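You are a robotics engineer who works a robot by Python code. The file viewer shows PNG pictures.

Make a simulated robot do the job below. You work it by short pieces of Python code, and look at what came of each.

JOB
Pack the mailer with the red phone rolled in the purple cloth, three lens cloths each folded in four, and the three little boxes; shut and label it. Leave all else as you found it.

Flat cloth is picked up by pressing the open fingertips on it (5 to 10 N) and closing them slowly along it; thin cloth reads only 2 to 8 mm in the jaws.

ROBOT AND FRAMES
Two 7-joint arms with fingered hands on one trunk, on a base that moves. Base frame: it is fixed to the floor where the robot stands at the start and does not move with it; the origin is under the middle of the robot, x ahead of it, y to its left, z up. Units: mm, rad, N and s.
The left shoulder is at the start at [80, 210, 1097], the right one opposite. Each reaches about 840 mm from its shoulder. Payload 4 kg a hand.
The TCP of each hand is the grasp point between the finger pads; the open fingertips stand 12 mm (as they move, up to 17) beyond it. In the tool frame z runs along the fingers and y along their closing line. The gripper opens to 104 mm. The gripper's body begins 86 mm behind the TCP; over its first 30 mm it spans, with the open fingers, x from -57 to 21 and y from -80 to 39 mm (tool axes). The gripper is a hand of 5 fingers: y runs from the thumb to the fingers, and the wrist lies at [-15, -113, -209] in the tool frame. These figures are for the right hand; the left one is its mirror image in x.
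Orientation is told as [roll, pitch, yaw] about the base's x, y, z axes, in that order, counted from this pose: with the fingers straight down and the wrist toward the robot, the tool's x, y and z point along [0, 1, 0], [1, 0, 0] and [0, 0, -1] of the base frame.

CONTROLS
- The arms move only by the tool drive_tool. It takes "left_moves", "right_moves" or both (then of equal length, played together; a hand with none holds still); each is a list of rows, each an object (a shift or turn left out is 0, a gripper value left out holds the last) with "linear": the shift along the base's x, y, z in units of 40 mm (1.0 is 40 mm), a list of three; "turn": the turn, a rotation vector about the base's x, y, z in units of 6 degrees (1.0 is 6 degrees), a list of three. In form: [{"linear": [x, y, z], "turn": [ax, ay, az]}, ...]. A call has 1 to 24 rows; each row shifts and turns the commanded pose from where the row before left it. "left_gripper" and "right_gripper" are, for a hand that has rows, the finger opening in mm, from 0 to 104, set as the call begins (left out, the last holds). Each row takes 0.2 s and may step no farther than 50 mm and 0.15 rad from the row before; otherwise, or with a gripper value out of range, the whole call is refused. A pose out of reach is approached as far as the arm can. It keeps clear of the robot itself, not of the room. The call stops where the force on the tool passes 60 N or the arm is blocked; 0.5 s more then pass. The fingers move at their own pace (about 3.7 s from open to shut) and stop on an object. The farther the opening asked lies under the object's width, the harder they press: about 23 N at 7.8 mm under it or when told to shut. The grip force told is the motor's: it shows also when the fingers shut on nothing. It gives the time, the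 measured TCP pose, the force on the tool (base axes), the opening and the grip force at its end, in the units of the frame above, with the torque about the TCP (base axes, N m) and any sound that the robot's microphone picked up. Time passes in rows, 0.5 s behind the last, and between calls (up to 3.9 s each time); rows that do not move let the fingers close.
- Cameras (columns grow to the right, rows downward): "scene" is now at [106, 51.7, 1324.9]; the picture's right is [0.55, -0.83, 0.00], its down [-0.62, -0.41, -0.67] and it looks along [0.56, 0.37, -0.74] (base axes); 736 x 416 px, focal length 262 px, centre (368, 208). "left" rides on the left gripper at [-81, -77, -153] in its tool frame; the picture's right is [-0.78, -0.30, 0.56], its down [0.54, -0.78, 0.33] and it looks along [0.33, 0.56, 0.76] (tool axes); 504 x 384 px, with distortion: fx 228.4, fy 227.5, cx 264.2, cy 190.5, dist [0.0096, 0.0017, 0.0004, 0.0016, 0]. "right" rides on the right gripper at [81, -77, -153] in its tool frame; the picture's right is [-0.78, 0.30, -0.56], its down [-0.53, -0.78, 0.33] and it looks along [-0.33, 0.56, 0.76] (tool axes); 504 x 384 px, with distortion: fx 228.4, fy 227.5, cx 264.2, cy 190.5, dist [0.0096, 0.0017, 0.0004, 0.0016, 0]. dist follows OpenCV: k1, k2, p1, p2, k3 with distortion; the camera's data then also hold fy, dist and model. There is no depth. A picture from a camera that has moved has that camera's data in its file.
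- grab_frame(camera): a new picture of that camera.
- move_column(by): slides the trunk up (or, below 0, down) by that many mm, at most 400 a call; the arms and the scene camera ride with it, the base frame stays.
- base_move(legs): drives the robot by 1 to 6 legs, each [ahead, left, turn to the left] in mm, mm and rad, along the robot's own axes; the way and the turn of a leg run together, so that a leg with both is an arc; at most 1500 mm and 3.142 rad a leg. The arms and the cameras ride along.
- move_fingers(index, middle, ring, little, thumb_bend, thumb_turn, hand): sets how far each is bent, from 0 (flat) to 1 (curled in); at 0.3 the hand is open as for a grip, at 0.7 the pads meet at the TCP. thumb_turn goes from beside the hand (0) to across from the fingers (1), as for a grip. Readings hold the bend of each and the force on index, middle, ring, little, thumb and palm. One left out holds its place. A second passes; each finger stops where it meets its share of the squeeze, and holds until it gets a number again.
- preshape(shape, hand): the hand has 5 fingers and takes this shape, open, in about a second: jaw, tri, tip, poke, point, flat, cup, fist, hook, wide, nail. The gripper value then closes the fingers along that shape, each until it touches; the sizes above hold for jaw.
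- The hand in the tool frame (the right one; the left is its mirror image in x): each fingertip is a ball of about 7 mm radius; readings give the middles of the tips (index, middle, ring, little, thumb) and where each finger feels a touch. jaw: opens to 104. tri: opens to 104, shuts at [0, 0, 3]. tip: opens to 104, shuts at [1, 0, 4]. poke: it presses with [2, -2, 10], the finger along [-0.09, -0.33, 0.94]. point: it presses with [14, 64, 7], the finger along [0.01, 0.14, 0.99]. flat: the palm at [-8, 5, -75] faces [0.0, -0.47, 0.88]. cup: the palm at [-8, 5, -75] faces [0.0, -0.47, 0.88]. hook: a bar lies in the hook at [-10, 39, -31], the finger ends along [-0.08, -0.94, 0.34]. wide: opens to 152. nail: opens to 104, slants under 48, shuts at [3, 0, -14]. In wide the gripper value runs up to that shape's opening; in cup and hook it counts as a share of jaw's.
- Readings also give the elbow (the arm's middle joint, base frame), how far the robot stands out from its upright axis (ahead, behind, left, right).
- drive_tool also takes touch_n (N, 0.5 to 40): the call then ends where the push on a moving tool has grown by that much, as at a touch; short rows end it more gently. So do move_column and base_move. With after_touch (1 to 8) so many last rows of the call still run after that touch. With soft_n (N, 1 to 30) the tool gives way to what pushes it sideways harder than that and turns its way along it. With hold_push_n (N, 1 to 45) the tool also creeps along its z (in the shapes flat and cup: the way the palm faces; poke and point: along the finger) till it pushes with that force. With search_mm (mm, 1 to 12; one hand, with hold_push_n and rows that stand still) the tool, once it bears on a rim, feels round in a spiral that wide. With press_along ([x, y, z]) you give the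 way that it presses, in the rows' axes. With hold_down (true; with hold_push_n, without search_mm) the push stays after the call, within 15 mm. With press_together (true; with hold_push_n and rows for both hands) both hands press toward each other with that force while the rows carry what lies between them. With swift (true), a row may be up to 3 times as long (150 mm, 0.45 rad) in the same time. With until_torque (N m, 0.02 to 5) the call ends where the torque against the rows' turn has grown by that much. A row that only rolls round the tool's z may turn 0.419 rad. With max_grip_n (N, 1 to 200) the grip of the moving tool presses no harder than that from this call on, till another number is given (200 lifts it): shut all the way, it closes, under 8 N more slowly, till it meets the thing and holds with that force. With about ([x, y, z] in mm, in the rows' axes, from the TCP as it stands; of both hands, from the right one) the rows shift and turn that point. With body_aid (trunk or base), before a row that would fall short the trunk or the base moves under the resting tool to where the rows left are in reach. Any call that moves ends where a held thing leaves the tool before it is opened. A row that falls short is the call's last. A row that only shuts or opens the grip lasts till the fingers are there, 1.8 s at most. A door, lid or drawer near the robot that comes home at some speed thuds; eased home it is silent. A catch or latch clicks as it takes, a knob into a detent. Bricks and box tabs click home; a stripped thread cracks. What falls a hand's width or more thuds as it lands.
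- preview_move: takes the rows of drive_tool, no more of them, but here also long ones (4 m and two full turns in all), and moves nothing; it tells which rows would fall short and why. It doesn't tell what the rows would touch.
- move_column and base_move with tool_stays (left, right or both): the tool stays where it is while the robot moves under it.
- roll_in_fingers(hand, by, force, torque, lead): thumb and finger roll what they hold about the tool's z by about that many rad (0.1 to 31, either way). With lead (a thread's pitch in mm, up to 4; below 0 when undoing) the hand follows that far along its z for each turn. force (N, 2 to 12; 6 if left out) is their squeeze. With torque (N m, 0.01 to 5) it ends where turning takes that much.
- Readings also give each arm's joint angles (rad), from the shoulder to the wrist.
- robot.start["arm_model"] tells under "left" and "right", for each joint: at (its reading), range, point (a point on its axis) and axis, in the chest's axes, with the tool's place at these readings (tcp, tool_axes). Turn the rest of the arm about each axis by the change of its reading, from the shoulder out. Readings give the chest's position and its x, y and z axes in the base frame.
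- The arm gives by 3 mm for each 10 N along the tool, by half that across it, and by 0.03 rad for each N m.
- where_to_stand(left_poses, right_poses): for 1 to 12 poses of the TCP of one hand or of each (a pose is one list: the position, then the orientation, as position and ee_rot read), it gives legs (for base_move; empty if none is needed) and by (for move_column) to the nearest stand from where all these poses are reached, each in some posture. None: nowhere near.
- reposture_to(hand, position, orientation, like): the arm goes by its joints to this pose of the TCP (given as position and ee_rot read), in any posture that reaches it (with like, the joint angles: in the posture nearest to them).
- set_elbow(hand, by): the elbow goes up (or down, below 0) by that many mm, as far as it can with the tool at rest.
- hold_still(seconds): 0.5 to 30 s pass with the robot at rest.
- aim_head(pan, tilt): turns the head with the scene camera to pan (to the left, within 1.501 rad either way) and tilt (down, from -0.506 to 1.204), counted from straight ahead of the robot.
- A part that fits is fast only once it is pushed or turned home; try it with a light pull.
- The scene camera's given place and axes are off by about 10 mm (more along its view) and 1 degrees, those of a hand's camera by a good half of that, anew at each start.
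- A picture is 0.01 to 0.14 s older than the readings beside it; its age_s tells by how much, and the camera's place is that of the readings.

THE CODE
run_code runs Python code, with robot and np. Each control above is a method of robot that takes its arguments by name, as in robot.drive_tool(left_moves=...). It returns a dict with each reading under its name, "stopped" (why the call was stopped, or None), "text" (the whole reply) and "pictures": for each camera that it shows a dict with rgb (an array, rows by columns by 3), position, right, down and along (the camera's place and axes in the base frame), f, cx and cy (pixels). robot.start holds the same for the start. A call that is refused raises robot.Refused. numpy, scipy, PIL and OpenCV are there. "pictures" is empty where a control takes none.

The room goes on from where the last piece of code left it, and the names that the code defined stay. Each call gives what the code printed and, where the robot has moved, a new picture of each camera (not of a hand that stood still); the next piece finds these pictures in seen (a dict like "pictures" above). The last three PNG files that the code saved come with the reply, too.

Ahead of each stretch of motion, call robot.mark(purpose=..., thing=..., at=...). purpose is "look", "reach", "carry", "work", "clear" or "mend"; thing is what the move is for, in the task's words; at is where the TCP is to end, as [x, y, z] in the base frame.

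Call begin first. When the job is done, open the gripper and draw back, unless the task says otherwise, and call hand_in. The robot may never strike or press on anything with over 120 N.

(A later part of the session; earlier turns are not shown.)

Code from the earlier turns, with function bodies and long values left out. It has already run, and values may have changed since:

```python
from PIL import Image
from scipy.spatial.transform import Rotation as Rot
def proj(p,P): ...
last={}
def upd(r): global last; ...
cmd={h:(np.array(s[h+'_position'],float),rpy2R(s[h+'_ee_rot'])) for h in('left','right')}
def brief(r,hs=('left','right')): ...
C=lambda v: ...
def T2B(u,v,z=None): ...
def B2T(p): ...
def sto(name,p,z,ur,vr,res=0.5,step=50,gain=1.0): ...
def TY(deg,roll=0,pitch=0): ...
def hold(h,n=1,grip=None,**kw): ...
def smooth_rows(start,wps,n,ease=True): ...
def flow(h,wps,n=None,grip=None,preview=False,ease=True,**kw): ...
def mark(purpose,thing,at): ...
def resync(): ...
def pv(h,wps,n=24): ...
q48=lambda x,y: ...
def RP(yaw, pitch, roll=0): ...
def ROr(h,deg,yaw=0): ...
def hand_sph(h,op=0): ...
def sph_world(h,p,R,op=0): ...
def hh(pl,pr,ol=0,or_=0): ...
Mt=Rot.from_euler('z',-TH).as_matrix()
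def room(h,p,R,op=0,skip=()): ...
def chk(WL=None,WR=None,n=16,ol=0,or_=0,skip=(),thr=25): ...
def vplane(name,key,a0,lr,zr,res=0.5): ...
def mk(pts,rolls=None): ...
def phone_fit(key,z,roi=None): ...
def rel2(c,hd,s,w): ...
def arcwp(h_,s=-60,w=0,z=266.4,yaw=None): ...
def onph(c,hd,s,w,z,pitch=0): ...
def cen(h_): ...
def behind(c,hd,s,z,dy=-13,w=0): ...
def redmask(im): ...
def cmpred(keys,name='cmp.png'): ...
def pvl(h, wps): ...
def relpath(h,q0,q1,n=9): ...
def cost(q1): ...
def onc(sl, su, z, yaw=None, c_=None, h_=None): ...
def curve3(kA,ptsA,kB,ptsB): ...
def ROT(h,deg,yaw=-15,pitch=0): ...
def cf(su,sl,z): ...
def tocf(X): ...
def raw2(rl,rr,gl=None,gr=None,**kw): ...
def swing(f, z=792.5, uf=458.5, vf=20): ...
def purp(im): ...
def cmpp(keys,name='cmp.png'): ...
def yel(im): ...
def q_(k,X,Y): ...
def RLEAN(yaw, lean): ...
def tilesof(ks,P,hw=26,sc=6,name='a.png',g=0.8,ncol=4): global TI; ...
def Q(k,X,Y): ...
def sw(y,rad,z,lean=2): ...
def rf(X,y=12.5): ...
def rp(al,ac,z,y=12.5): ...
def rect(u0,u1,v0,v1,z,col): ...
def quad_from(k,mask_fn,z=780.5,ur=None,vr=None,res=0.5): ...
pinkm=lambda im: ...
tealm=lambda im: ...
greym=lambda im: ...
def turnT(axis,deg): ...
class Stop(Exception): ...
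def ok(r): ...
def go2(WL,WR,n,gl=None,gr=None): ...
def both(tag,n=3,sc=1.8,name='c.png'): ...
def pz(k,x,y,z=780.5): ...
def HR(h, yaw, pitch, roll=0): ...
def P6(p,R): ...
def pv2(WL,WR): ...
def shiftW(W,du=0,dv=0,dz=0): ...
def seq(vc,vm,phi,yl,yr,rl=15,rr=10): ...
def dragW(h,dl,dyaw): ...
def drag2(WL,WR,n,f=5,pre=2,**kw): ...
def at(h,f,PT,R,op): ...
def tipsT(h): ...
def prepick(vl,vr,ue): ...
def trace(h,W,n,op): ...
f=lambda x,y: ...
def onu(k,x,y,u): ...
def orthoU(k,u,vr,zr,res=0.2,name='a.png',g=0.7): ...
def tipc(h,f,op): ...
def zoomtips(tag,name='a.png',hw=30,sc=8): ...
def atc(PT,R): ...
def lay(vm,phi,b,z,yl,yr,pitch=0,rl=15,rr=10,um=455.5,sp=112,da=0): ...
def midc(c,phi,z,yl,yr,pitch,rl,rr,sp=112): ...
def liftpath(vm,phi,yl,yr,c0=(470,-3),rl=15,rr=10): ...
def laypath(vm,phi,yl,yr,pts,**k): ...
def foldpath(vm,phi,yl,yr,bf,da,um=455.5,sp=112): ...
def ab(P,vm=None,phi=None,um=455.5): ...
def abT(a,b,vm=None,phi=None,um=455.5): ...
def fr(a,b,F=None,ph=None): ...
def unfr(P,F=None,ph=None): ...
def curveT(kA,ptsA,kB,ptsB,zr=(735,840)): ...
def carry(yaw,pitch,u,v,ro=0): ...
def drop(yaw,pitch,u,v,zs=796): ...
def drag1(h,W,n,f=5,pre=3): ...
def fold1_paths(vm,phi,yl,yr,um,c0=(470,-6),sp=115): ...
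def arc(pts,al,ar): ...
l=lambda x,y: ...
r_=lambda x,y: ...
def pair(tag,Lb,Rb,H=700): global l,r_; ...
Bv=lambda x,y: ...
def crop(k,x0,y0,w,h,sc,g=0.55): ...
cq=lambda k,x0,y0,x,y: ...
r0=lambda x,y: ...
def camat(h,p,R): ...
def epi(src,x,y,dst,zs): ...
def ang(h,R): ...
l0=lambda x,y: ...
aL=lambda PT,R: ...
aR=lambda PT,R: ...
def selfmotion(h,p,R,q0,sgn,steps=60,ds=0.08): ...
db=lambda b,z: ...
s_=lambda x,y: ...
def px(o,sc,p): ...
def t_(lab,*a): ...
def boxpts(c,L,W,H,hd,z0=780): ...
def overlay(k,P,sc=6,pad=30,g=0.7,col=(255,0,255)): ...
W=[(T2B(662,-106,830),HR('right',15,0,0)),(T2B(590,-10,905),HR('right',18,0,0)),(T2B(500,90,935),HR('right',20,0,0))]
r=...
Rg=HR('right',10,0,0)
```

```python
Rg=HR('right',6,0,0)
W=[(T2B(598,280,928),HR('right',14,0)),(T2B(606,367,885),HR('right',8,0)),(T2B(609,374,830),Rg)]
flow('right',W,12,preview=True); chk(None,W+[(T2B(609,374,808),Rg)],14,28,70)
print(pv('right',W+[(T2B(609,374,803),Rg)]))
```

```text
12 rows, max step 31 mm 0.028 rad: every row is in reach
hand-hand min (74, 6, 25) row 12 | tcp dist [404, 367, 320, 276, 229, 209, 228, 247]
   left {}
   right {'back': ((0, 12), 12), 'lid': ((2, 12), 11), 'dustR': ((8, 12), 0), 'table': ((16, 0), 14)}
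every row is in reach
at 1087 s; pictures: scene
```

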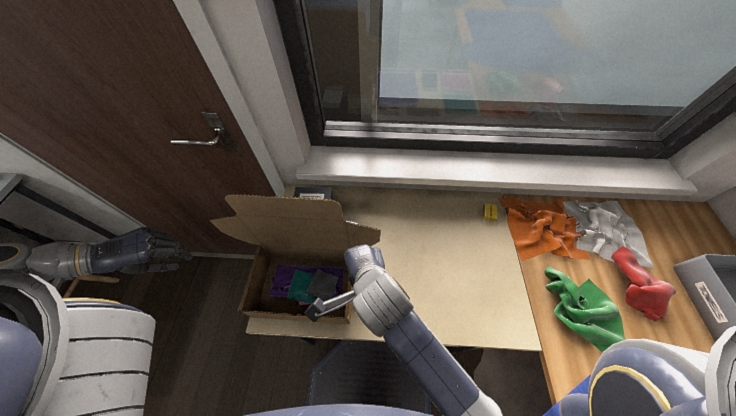

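```python
Rg=HR('right',5,0,0)
W=[(T2B(595,280,928),HR('right',14,0)),(T2B(600,367,885),HR('right',7,0)),(T2B(602,374,835),Rg),(T2B(602,374,816),Rg)]
mark('carry','green little box',T2B(602,374,809))
r=flow('right',W,14)
both(290); print(tipsT('right'))
```

```text
t 1090.6 stopped: None
right pos [557.1, 437.2, 815.7] rot [0.0, 0.002, 0.199] F [0.2, 0.1, 0.7] T [-0.26, 0.31, 0.12] open 55.4 grip 5.2 ff [4.2, 0.1, 0.0, 0.0, 4.2, 0.0] elb [493.0, 112.0, 1109.0]
  > right joints allow a turn about the tool's z of: [0.349, -2.269]
   T: [601.7 373.4 815.7] q [-0.99, 0.756, -0.979, 0.677, -0.035, -1.255, 1.712]
(array([634.4, 376.7, 811.9]), array([564.8, 370. , 813.2]))
at 1091 s; pictures: scene, right, c.png
```

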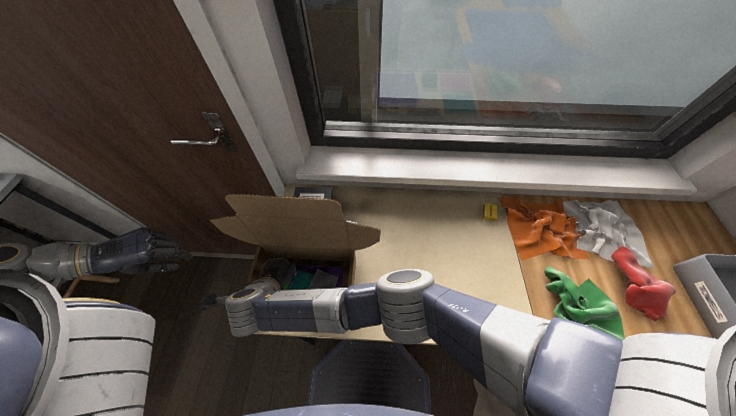

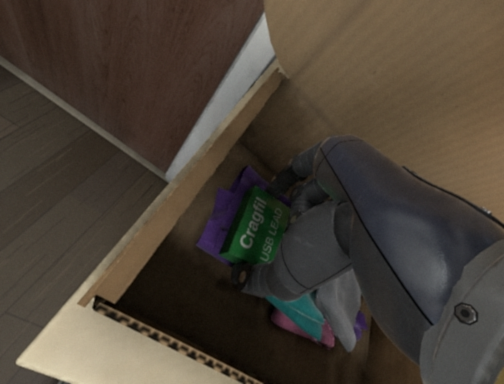

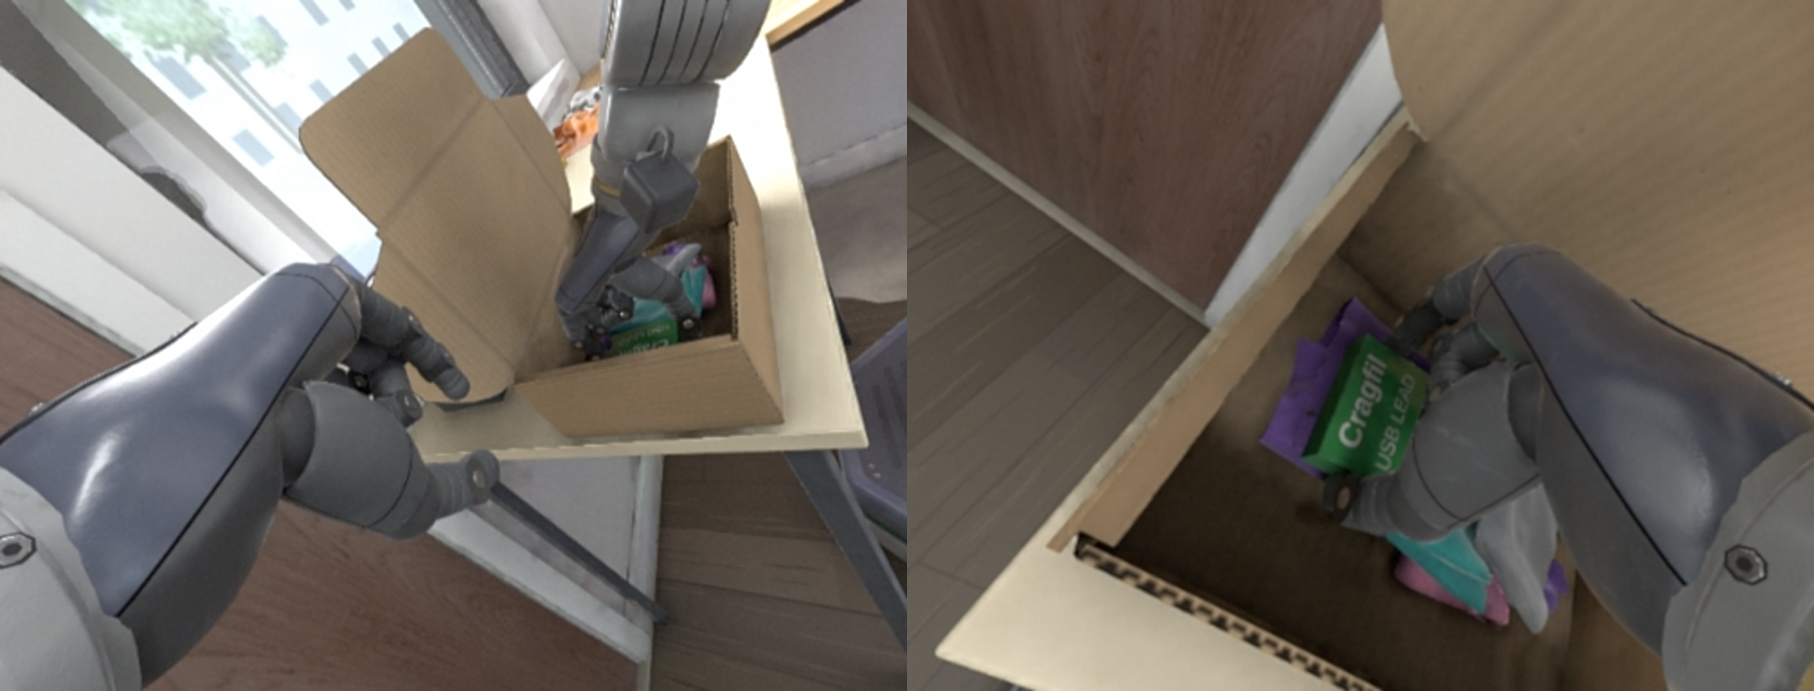

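```python
r=flow('right',[(T2B(606,374,809),Rg)],3,touch_n=5)
mark('clear','green little box',T2B(600,350,920))
r=hold('right',2,grip=67)
Ry=RLEAN(80,20)
print(Mt@Ry if 'Mt' in globals() else '')
W=[(T2B(603,372,850),Rg),(T2B(595,320,925),HR('right',12,0)),(T2B(590,130,945),HR('right',28,0)),(T2B(700,-90,930),RLEAN(58,10)),(T2B(830,-235,885),RLEAN(77,19)),(T2B(866,-256,848),Ry)]
flow('right',W,24,preview=True); chk(None,W,24,28,66)
print(pv('right',W+[(T2B(886,-260,793),Ry)]))
both(291)
```

```text
t 1091.6 stopped: None
right pos [561.2, 437.3, 808.5] rot [-0.002, 0.002, 0.199] F [0.5, -0.2, 0.7] T [-0.19, 0.26, 0.14] open 55.4 grip 5.4 ff [4.3, 0.1, 0.0, 0.0, 4.2, 0.0] elb [492.0, 114.0, 1110.0]
  > right joints allow a turn about the tool's z of: [0.349, -1.396]
   T: [605.8 373.1 808.5] q [-1.0, 0.761, -0.976, 0.637, -0.033, -1.223, 1.716]
t 1093.1 stopped: None
right pos [561.0, 437.4, 808.7] rot [-0.002, 0.002, 0.199] F [0.6, -0.2, 0.9] T [-0.19, 0.26, 0.15] open 68.5 grip 0.1 ff [0.0, 0.0, 0.0, 0.0, 0.0, 0.0] elb [492.0, 114.0, 1110.0]
  > right joints allow a turn about the tool's z of: [0.349, -1.396]
[[-0.9  0.2  0.3]
 [ 0.2  1.  -0.1]
 [-0.3  0.  -0.9]]
24 rows, max step 41 mm 0.081 rad: every row is in reach
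hand-hand min (76, 6, 25) row 1 | tcp dist [246, 217, 236, 297, 374, 446, 514, 583, 649, 716, 782, 837, 865]
   left {}
   right {'back': ((5, 12), 0), 'lid': ((10, 12), 2), 'dustR': ((11, 12), 10), 'table': ((18, 0), 0), 'sill': ((24, 12), 24)}
right hand would fall short: row 24 (row 24: joint 4 at its end (1 is at the shoulder); short by 10.0 mm and 0.0 rad; the last pose is in reach with the trunk moved by -1
at 1093 s; pictures: scene, right, c.png
```

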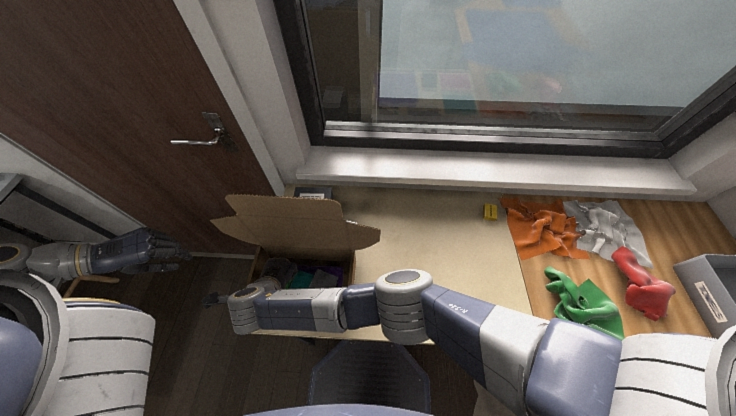

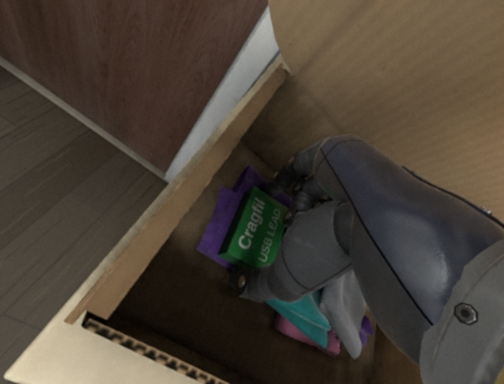

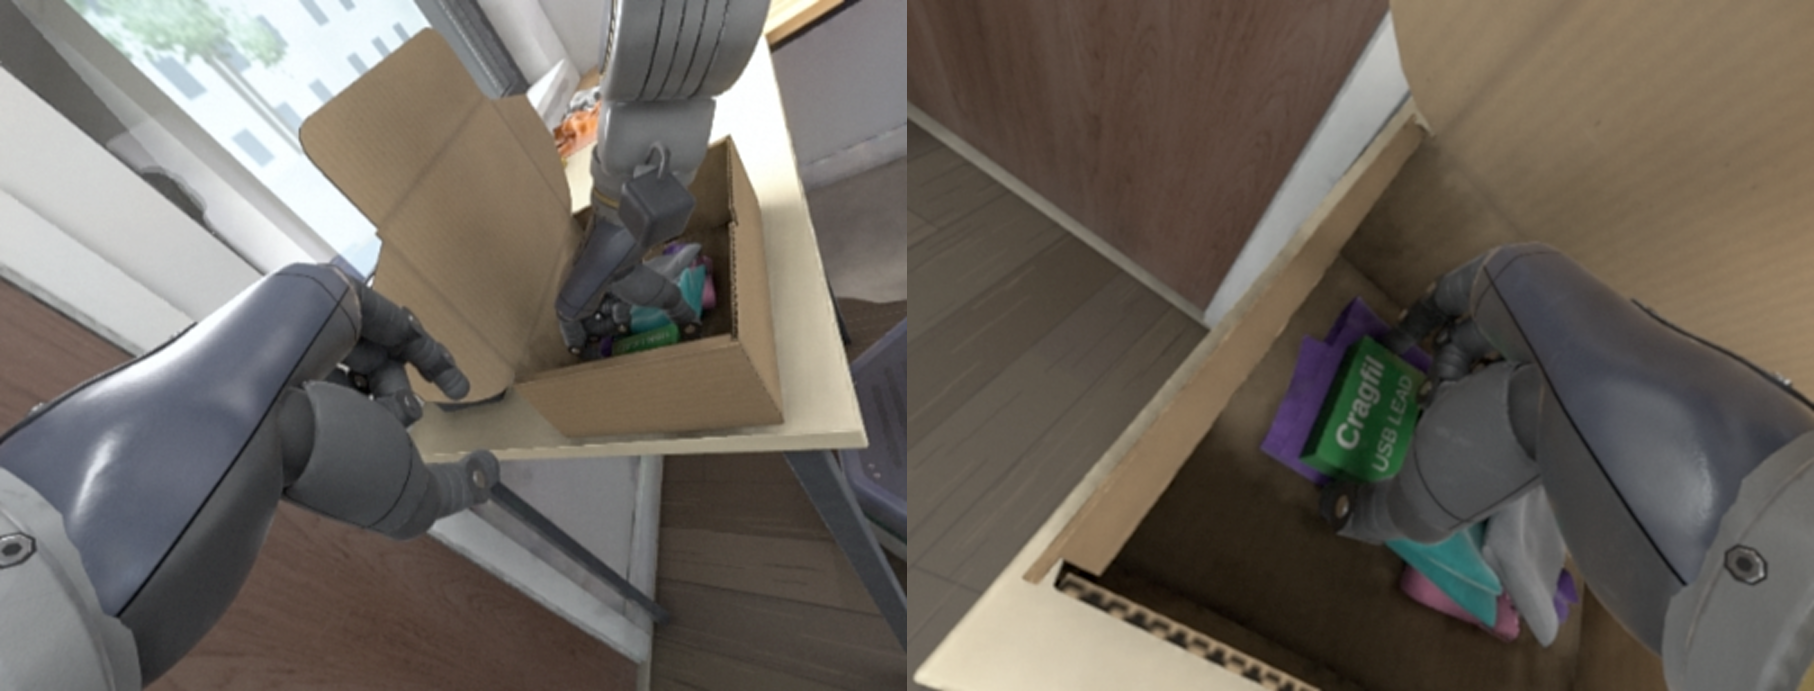

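```python
W=[(T2B(603,372,850),Rg),(T2B(594,320,925),HR('right',12,0)),(T2B(585,130,945),HR('right',28,0)),(T2B(700,-90,930),RLEAN(58,10)),(T2B(835,-235,885),RLEAN(77,19)),(T2B(876,-258,852),Ry)]
chk(None,W,24,28,66)
mark('reach','yellow little box',T2B(886,-260,793))
r=flow('right',W,24)
both(292); print(tipsT('right'))
Image.fromarray(overlay('R292',boxpts((886,-260),53,41,19,-10))).save('a.png')
```

```text
hand-hand min (76, 6, 25) row 1 | tcp dist [246, 217, 237, 299, 377, 448, 516, 585, 652, 718, 784, 840, 869]
   left {}
   right {'back': ((5, 12), 0), 'lid': ((10, 12), 2), 'dustR': ((16, 12), 10), 'table': ((18, 0), 0), 'sill': ((14, 12), 24)}
t 1098.6 stopped: None
right pos [898.5, -161.6, 852.2] rot [-0.346, 0.0, 1.503] F [-0.4, 0.3, 0.7] T [-0.33, 0.01, 0.19] open 68.5 grip 0.0 ff [0.1, 0.1, 0.0, 0.0, 0.0, 0.0] elb [572.0, -131.0, 1109.0]
  > right joints allow a turn about the tool's z of: [1.745, -0.524]
   T: [ 875.3 -259.2  852.2] q [0.513, 0.784, 0.157, 0.546, 0.625, -1.382, -2.272]
(array([ 884. , -220. ,  848.2]), array([ 869.2, -299.3,  849.5]))
at 1099 s; pictures: scene, right, c.png, a.png
```

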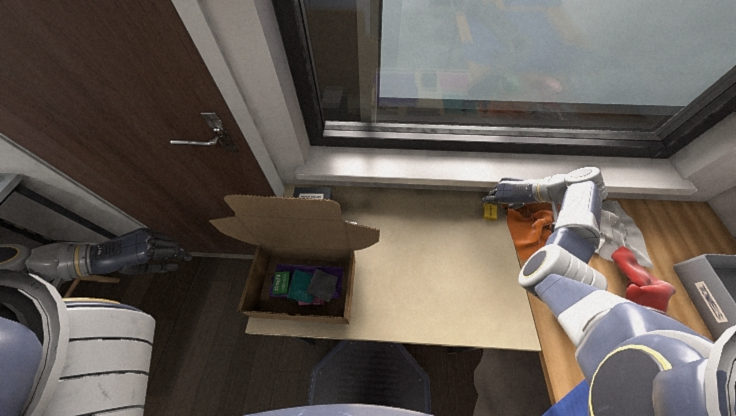

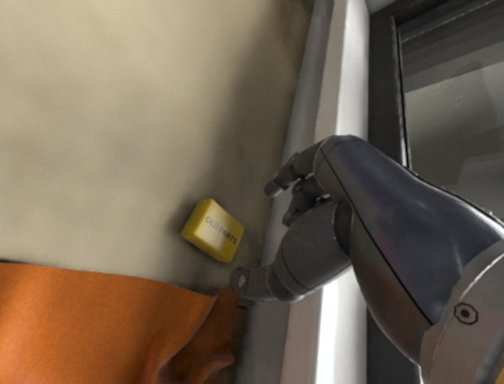

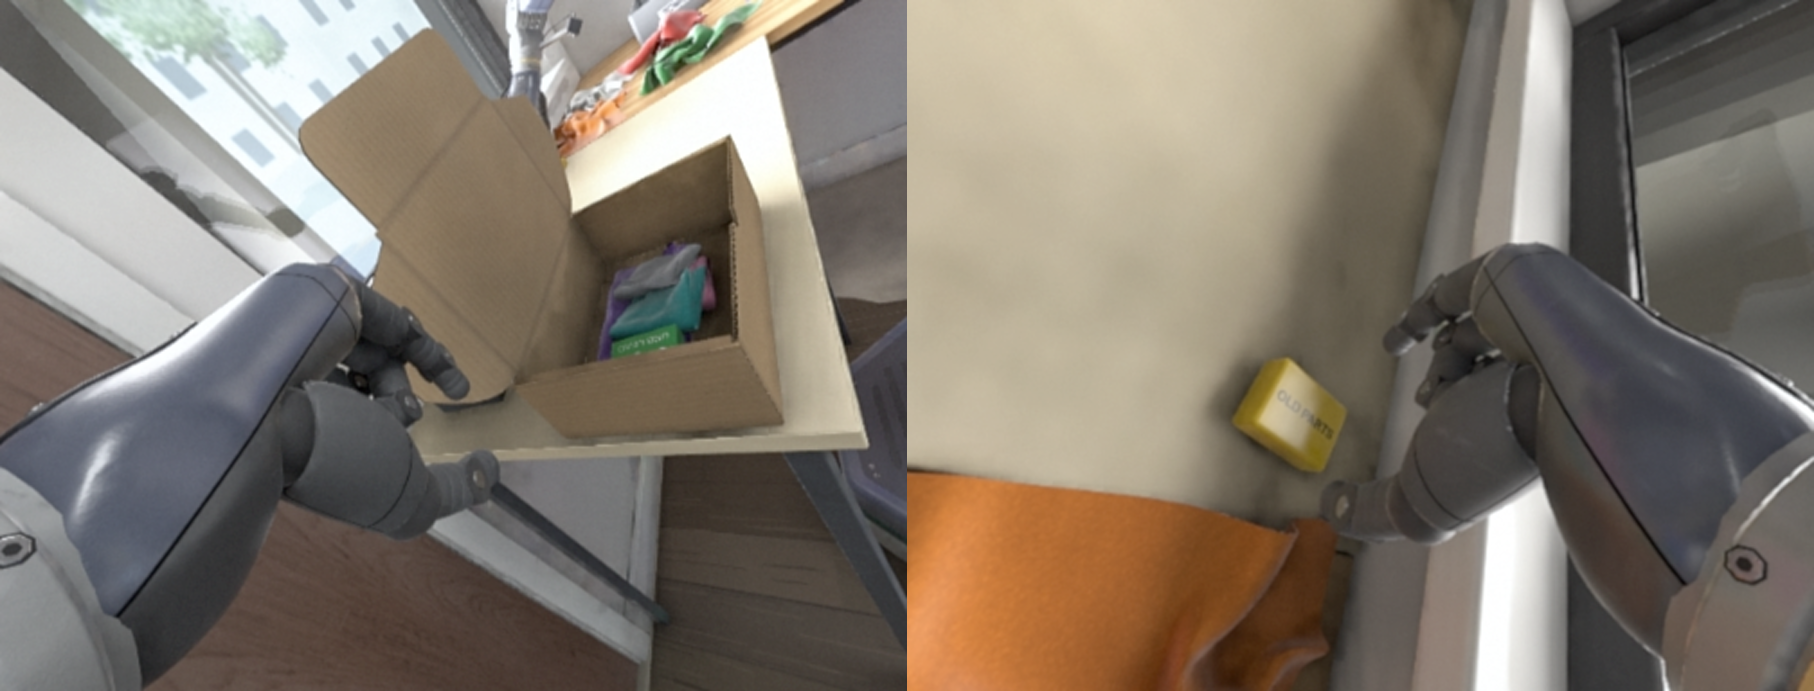

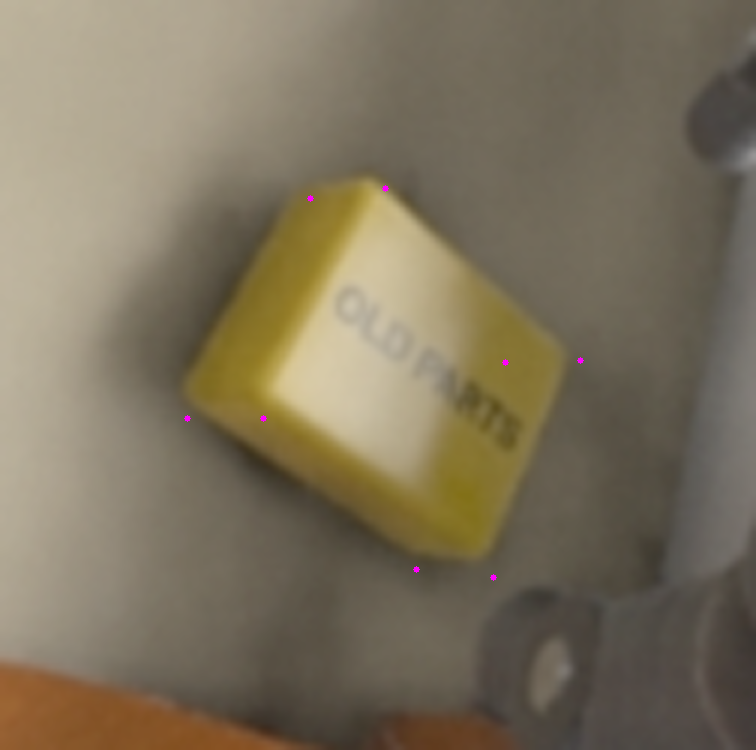

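```python
uv=proj(C('R292'),boxpts((886,-260),53,41,19,-10)); o=np.maximum(uv.min(0)-30,0).astype(int)
top=[(375,176),(570,352),(487,560),(262,400)]; bot=[(303,190),(182,395),(418,553)]
Pt=np.array([pz('R292',*px(o,6,p),799) for p in top]); Pb=np.array([pz('R292',*px(o,6,p),780) for p in bot])
print(Pt,Pt.mean(0)); print(Pb)
for i in range(4):
    d=Pt[(i+1)%4]-Pt[i]; print(np.linalg.norm(d).round(1),np.degrees(np.arctan2(d[1],d[0])).round(1))
print([pz('R292',*f(x-907,y),782) for x,y in ((1100,490),(1230,515),(1295,532),(1300,520),(1330,520))])
print(last['right_fingertips'])
```

```text
[[ 861.  -234.4  799. ]
 [ 912.8 -243.9  799. ]
 [ 906.1 -282.6  799. ]
 [ 855.2 -273.3  799. ]] [ 883.8 -258.6  799. ]
[[ 861.6 -234.6  780. ]
 [ 854.3 -272.8  780. ]
 [ 908.  -282.3  780. ]]
52.7 -10.4
39.2 -99.7
51.8 169.6
39.3 81.6
[array([ 811.2, -315. ,  782. ]), array([ 870.3, -313.5,  782. ]), array([ 913.8, -314.4,  782. ]), array([ 915., -308.,  782.]), array([ 938.6, -304. ,  782. ])]
[[-0.1, 40.1, 4.3], [-9.3, -4.9, -47.2], [-24.8, -7.8, -55.7], [-35.8, -8.8, -61.6], [-0.1, -40.5, 2.9]]
at 1099 s; pictures: none, as the robot has not moved
```

```python
mark('reach','yellow little box',T2B(882.8,-258.4,794.5))
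r=upd(robot.move_column(by=-45)); brief(r); resync(); ok(r)
Ry=RLEAN(80,20)
W=[(T2B(883.2,-257.6,794.5),Ry)]
if flow('right',W,3,preview=True):
    r=ok(flow('right',W,3,grip=56))
    print(tipsT('right'))
both(293)
```

```text
t 1099.8 stopped: None
left pos [527.4, 615.0, 931.2] rot [0.002, -0.438, -0.972] F [1.1, -0.8, 1.7] T [0.26, 0.09, -0.16] open 28.6 grip 0.1 ff [0.0, 0.1, 0.0, 0.0, 0.0, 0.0] elb [217.0, 573.9, 1120.0]
right pos [898.4, -161.7, 807.9] rot [-0.346, 0.0, 1.501] F [0.7, 1.0, 1.1] T [-0.29, 0.21, 0.22] open 68.5 grip 0.0 ff [0.0, 0.0, 0.0, 0.1, 0.0, 0.1] elb [572.0, -132.0, 1064.0]
3 rows, max step 5 mm 0.002 rad: every row is in reach
t 1100.8 stopped: None
right pos [906.3, -158.4, 794.0] rot [-0.351, 0.0, 1.51] F [-1.0, 0.2, 0.4] T [-0.27, -0.17, 0.18] open 54.4 grip 0.1 ff [0.0, 0.0, 0.0, 0.0, 0.0, 0.0] elb [581.0, -136.0, 1074.0]
  > right joints allow a turn about the tool's z of: [1.745, -0.349]
   T: [ 883.4 -256.9  794. ] q [0.515, 0.833, 0.154, 0.417, 0.635, -1.314, -2.323]
(array([ 890.1, -223.7,  790.5]), array([ 878.4, -291.5,  790.8]))
at 1101 s; pictures: scene, right, left, c.png
```

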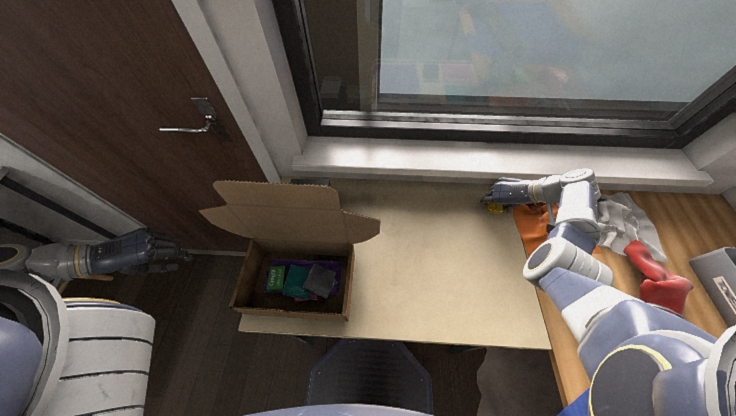

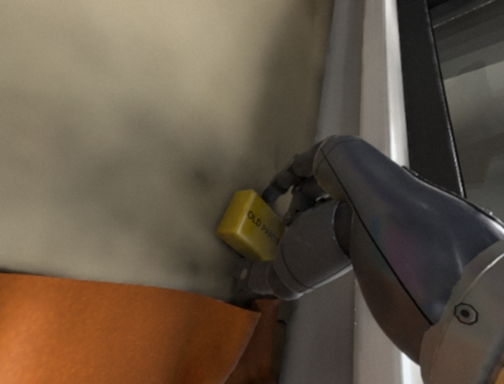

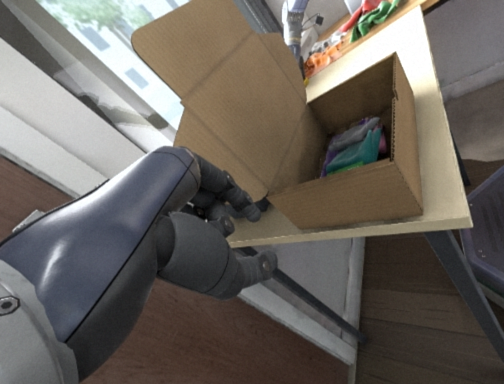

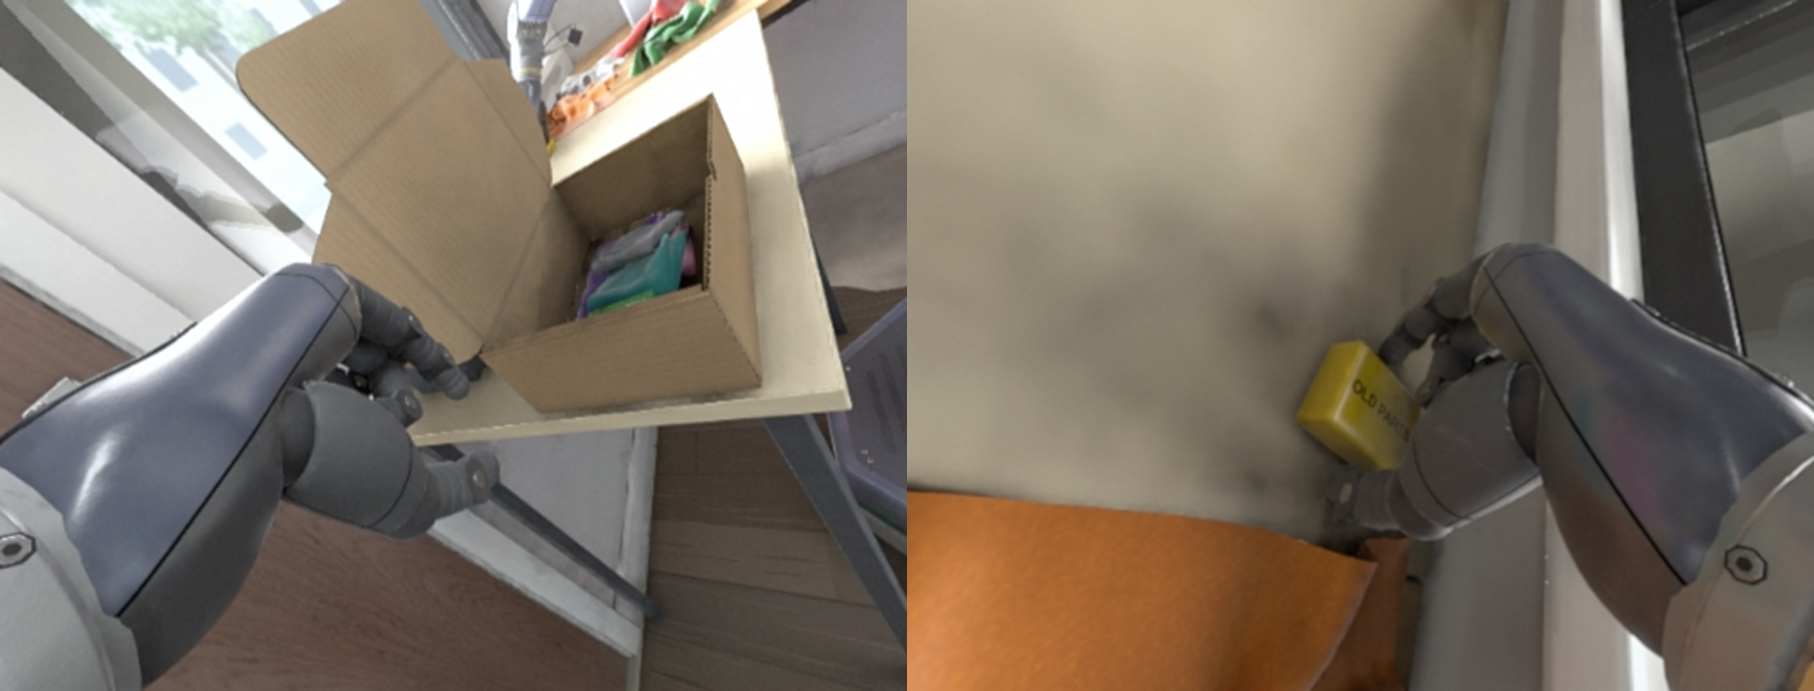

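```python
mark('carry','yellow little box',T2B(614,319,824))
r=hold('right',5,grip=24,max_grip_n=5); print(tipsT('right'))
Ry2=RLEAN(88,20)
W=[(T2B(868,-254,825),Ry),(T2B(750,-120,900),RLEAN(80,20)),(T2B(625,130,935),RLEAN(83,20)),(T2B(612,290,915),RLEAN(87,20)),(T2B(614,319,860),Ry2),(T2B(614,319,836),Ry2)]
flow('right',W,24,preview=True); chk(None,W+[(T2B(614,319,820),Ry2)],24,28,50)
```

```text
t 1102.8 stopped: None
right pos [906.1, -158.4, 793.9] rot [-0.351, 0.0, 1.51] F [-0.6, 0.1, 0.5] T [-0.27, -0.09, 0.23] open 34.9 grip 4.4 ff [5.3, 0.1, 0.0, 0.0, 5.3, 0.0] elb [581.0, -136.0, 1073.0]
  > right joints allow a turn about the tool's z of: [1.745, -0.349]
(array([ 888.7, -233.8,  790.6]), array([ 879.5, -282.5,  790.5]))
24 rows, max step 38 mm 0.014 rad: every row is in reach
hand-hand min (147, 0, 9) row 22 | tcp dist [873, 852, 800, 731, 668, 604, 538, 472, 406, 331, 269, 246, 260]
   left {}
   right {'back': ((20, 3), 23), 'lid': ((10, 12), 16), 'dustR': ((-6, 12), 14), 'table': ((1, 0), 0), 'sill': ((14, 12), 0), 'wood': ((14, 4), 0)}
at 1103 s; pictures: scene, right
```

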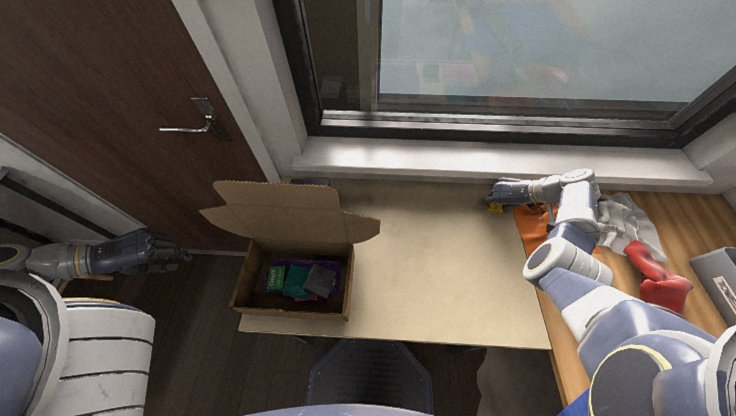

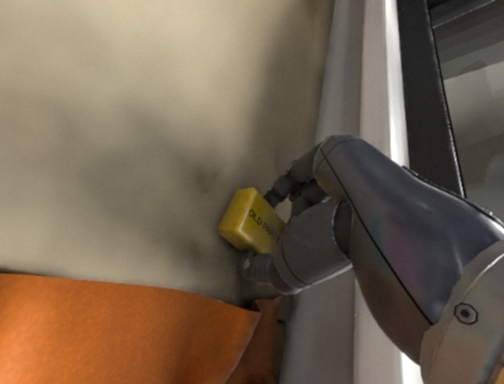

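```python
W=[(T2B(868,-254,825),Ry),(T2B(730,-130,900),RLEAN(80,20)),(T2B(598,90,935),RLEAN(83,20)),(T2B(598,270,920),RLEAN(87,20)),(T2B(612,319,865),Ry2),(T2B(614,319,838),Ry2)]
g=flow('right',W,24,preview=True); chk(None,W,24,28,50)
PR_=smooth_rows(cmd['right'],W,24)[2]
if g and min(room('right',*x,50)['dustR'][0] for x in PR_)>12:
    r=flow('right',W,24)
    both(294); print(tipsT('right'))
```

```text
24 rows, max step 39 mm 0.013 rad: every row is in reach
hand-hand min (146, 6, 9) row 22 | tcp dist [873, 852, 803, 739, 680, 618, 555, 492, 428, 355, 289, 244, 253]
   left {}
   right {'back': ((20, 3), 24), 'lid': ((22, 3), 23), 'table': ((1, 0), 0), 'sill': ((14, 12), 0), 'wood': ((14, 4), 0)}
t 1108.0 stopped: None
right pos [575.1, 386.0, 837.4] rot [-0.347, 0.0, 1.649] F [0.3, 0.6, 1.4] T [-0.35, 0.11, 0.11] open 34.9 grip 5.2 ff [5.2, 0.0, 0.0, 0.0, 5.3, 0.0] elb [466.0, -26.0, 1001.0]
  > right joints allow a turn about the tool's z of: [2.793, -2.269]
   T: [614.  320.6 837.4] q [-0.443, 0.323, -0.81, 1.408, 0.126, -0.918, -0.38]
(array([616.1, 344.2, 834.1]), array([613.8, 294.7, 834. ]))
at 1108 s; pictures: scene, right, c.png
```

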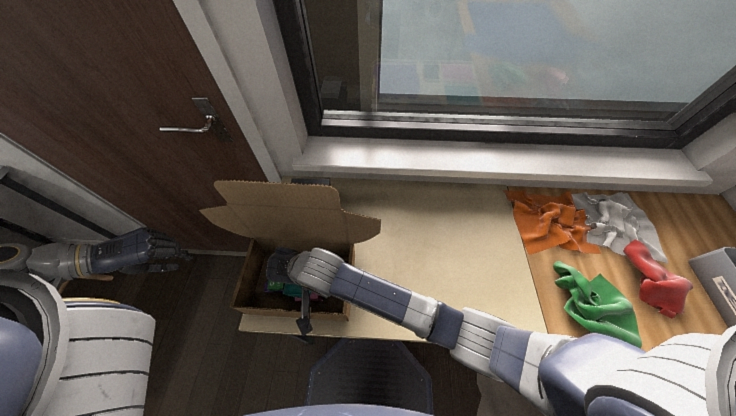

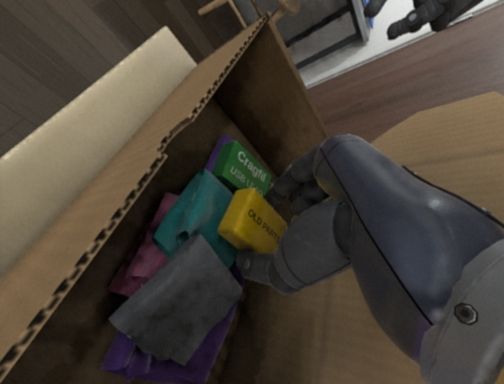

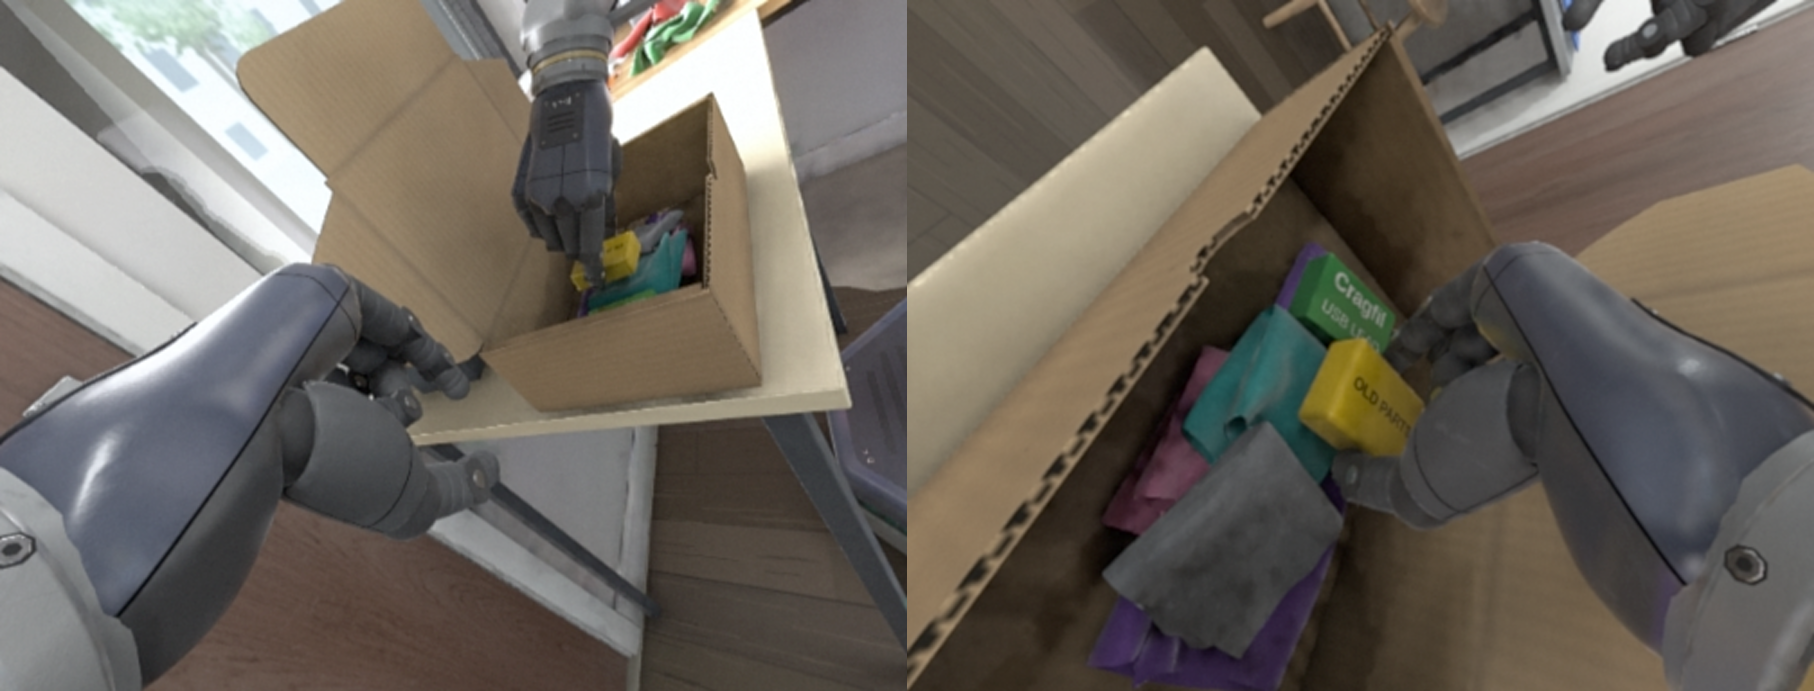

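```python
r=flow('right',[(T2B(613,320,820),Ry2)],4,touch_n=5)
both(295)
```

```text
t 1109.2 stopped: None
right pos [573.9, 386.8, 819.7] rot [-0.347, 0.0, 1.649] F [-0.6, 0.2, 2.0] T [-0.32, 0.01, 0.16] open 34.9 grip 4.5 ff [5.2, 0.0, 0.0, 0.0, 5.3, 0.1] elb [464.0, -26.0, 1001.0]
  > right joints allow a turn about the tool's z of: [2.443, -2.094]
   T: [612.9 321.5 819.7] q [-0.45, 0.314, -0.812, 1.358, 0.115, -0.86, -0.375]
at 1109 s; pictures: scene, right, c.png
```

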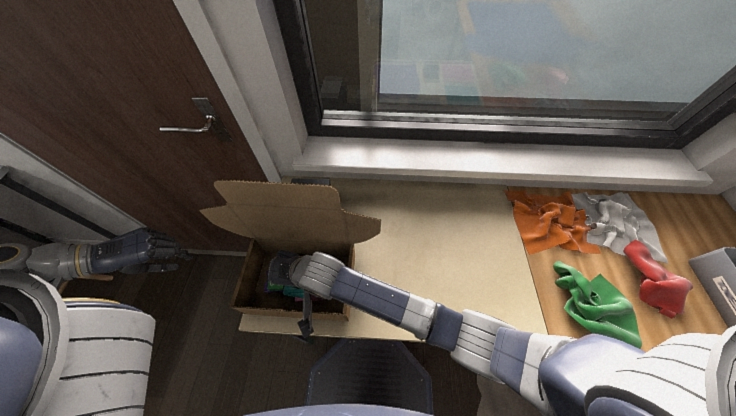

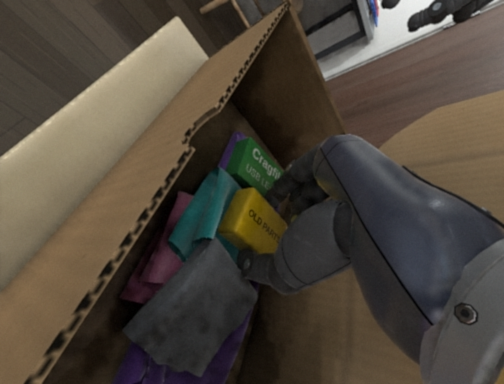

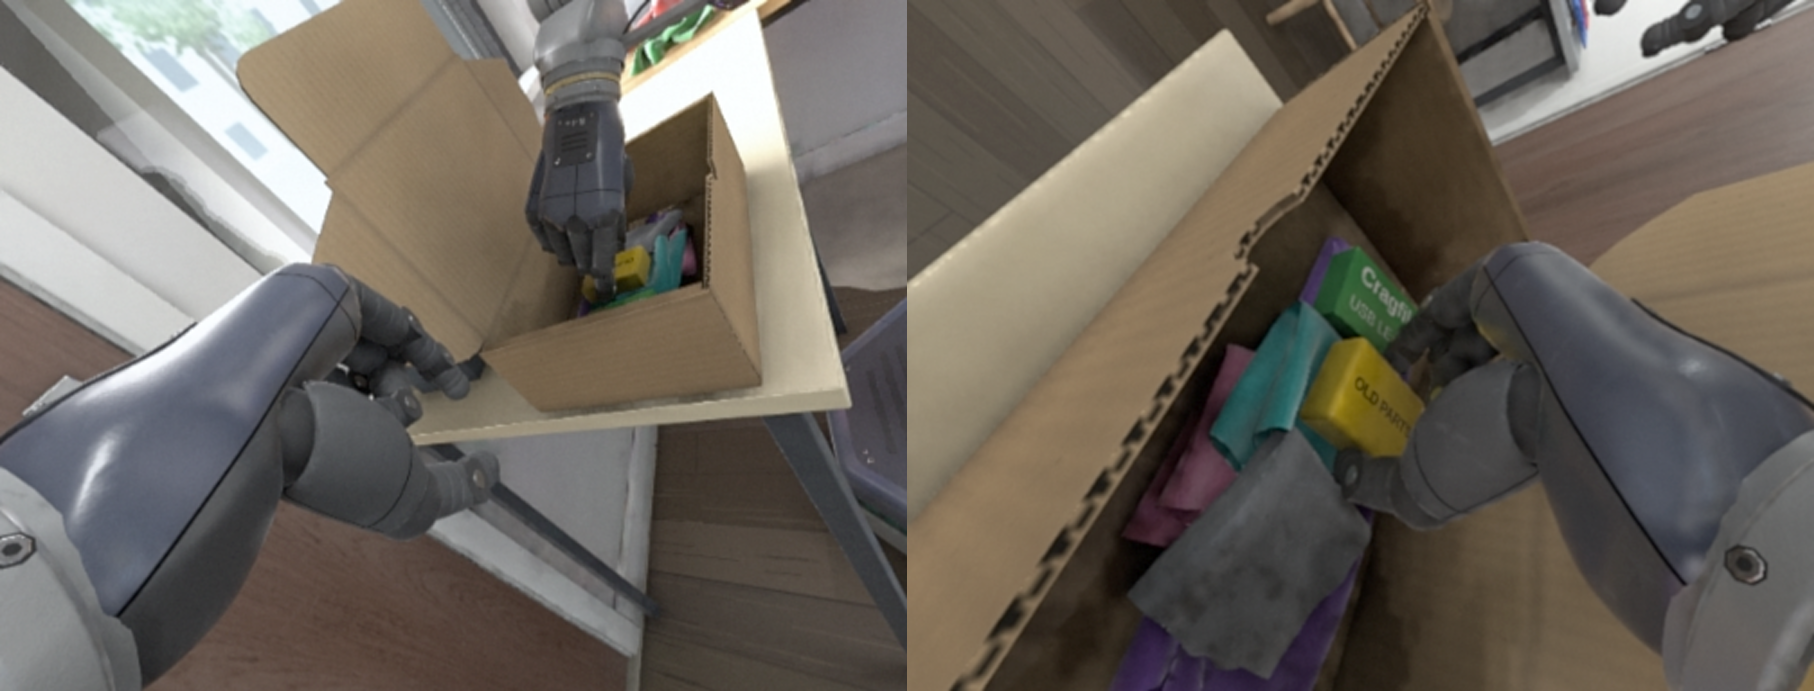

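```python
mark('clear','yellow little box',T2B(600,290,920))
r=hold('right',2,grip=47)
Rw=RLEAN(88,-13)
W=[(T2B(610,320,865),Ry2),(T2B(597,260,925),RLEAN(86,18)),(T2B(590,90,945),RLEAN(85,12)),(T2B(660,-5,935),RLEAN(85,4)),(T2B(770,30,905),RLEAN(87,-8)),(T2B(788,130,870),Rw),(T2B(784,192,850),Rw)]
flow('right',W,24,preview=True); chk(None,W,24,28,62)
Wf=W+[(T2B(781,204,801.5),Rw)]
print(pv('right',Wf)); print(room('right',*Wf[-1],62))
```

```text
t 1110.6 stopped: None
right pos [574.0, 386.9, 820.2] rot [-0.347, 0.0, 1.649] F [-0.5, 0.1, 2.4] T [-0.33, 0.01, 0.17] open 47.4 grip 0.1 ff [0.1, 0.0, 0.0, 0.1, 0.0, 0.1] elb [464.0, -26.0, 1001.0]
  > right joints allow a turn about the tool's z of: [2.443, -2.094]
24 rows, max step 38 mm 0.056 rad: every row is in reach
hand-hand min (145, 0, 9) row 2 | tcp dist [259, 243, 275, 332, 398, 460, 522, 563, 566, 549, 500, 449, 417]
   left {}
   right {'back': ((21, 3), 0), 'lid': ((23, 12), 1), 'dustR': ((18, 25), 24), 'disp': ((12, 12), 24)}
every row is in reach
{'front': (215, 25), 'back': (84, 0), 'rightw': (86, 21), 'leftw': (190, 6), 'lid': (43, 25), 'dustR': (15, 25), 'dustL': (189, 7), 'table': (8, 1), 'sill': (82, 18), 'wood': (401, 24), 'disp': (-1, 8), 'label': (17, 7)}
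at 1111 s; pictures: scene, right
```

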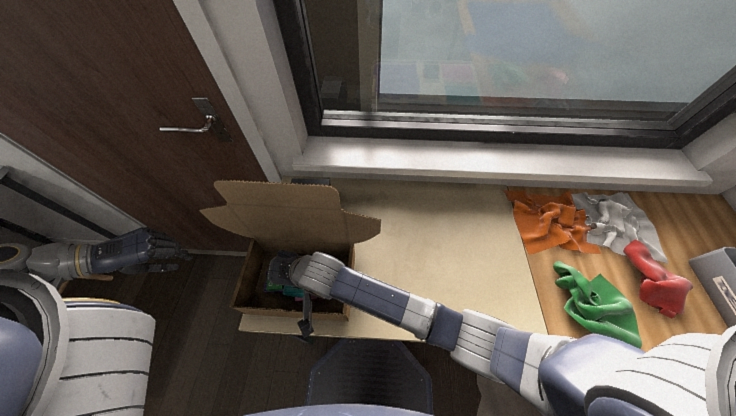

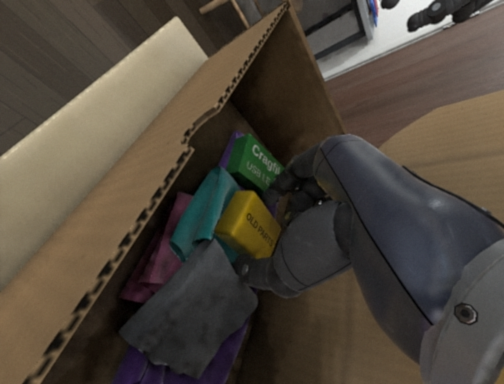

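```python
def RLP(yaw,lean,pitch):
    return Rot.from_rotvec(-TY(yaw)[:,0]*np.radians(pitch)).as_matrix()@RLEAN(yaw,lean)
Rw=RLP(87,-14,7); print((Mt@Rw).round(2).tolist())
W=[(T2B(610,320,865),Ry2),(T2B(597,260,925),RLEAN(86,18)),(T2B(590,90,945),RLEAN(85,12)),(T2B(660,-5,935),RLP(85,4,2)),(T2B(770,30,905),RLP(86,-8,5)),(T2B(788,120,870),Rw),(T2B(784,180,848),Rw)]
g=flow('right',W,24,preview=True); chk(None,W,24,28,62); print(room('right',T2B(781,204,801),Rw,62))
if g and (Mt@Rw)[1,2]>0:
    mark('reach','white little box',T2B(781,204,801))
    r=flow('right',W,24,grip=None)
    both(296); print(tipsT('right'))
    Image.fromarray(overlay('R296',boxpts((780.3,204.3),60,44,29,-9))).save('a.png')
```

```text
[[-0.97, 0.05, -0.24], [0.02, 0.99, 0.13], [0.24, 0.12, -0.96]]
24 rows, max step 37 mm 0.056 rad: every row is in reach
hand-hand min (145, 0, 9) row 2 | tcp dist [259, 243, 274, 329, 394, 456, 517, 562, 566, 553, 508, 459, 428]
   left {}
   right {'back': ((21, 3), 0), 'lid': ((23, 12), 1), 'dustR': ((23, 25), 24)}
{'front': (215, 25), 'back': (85, 0), 'rightw': (87, 4), 'leftw': (194, 6), 'lid': (60, 25), 'dustR': (15, 25), 'dustL': (195, 7), 'table': (5, 4), 'sill': (81, 18), 'wood': (372, 24), 'disp': (2, 8), 'label': (24, 7)}
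t 1115.9 stopped: None
right pos [759.0, 267.4, 848.0] rot [0.241, -0.122, 1.63] F [-0.7, -1.6, 0.0] T [-0.04, 0.06, -0.12] open 46.8 grip 0.0 ff [0.0, 0.0, 0.0, 0.0, 0.1, 0.0] elb [563.0, -5.0, 1050.0]
  > right joints allow a turn about the tool's z of: [2.967, -0.349]
   T: [783.8 182.5 848. ] q [-0.201, 0.716, -0.229, 0.745, 0.96, -1.386, -1.229]
(array([784.9, 213.1, 848.4]), array([781.2, 151.8, 841.8]))
at 1116 s; pictures: scene, right, c.png, a.png
```

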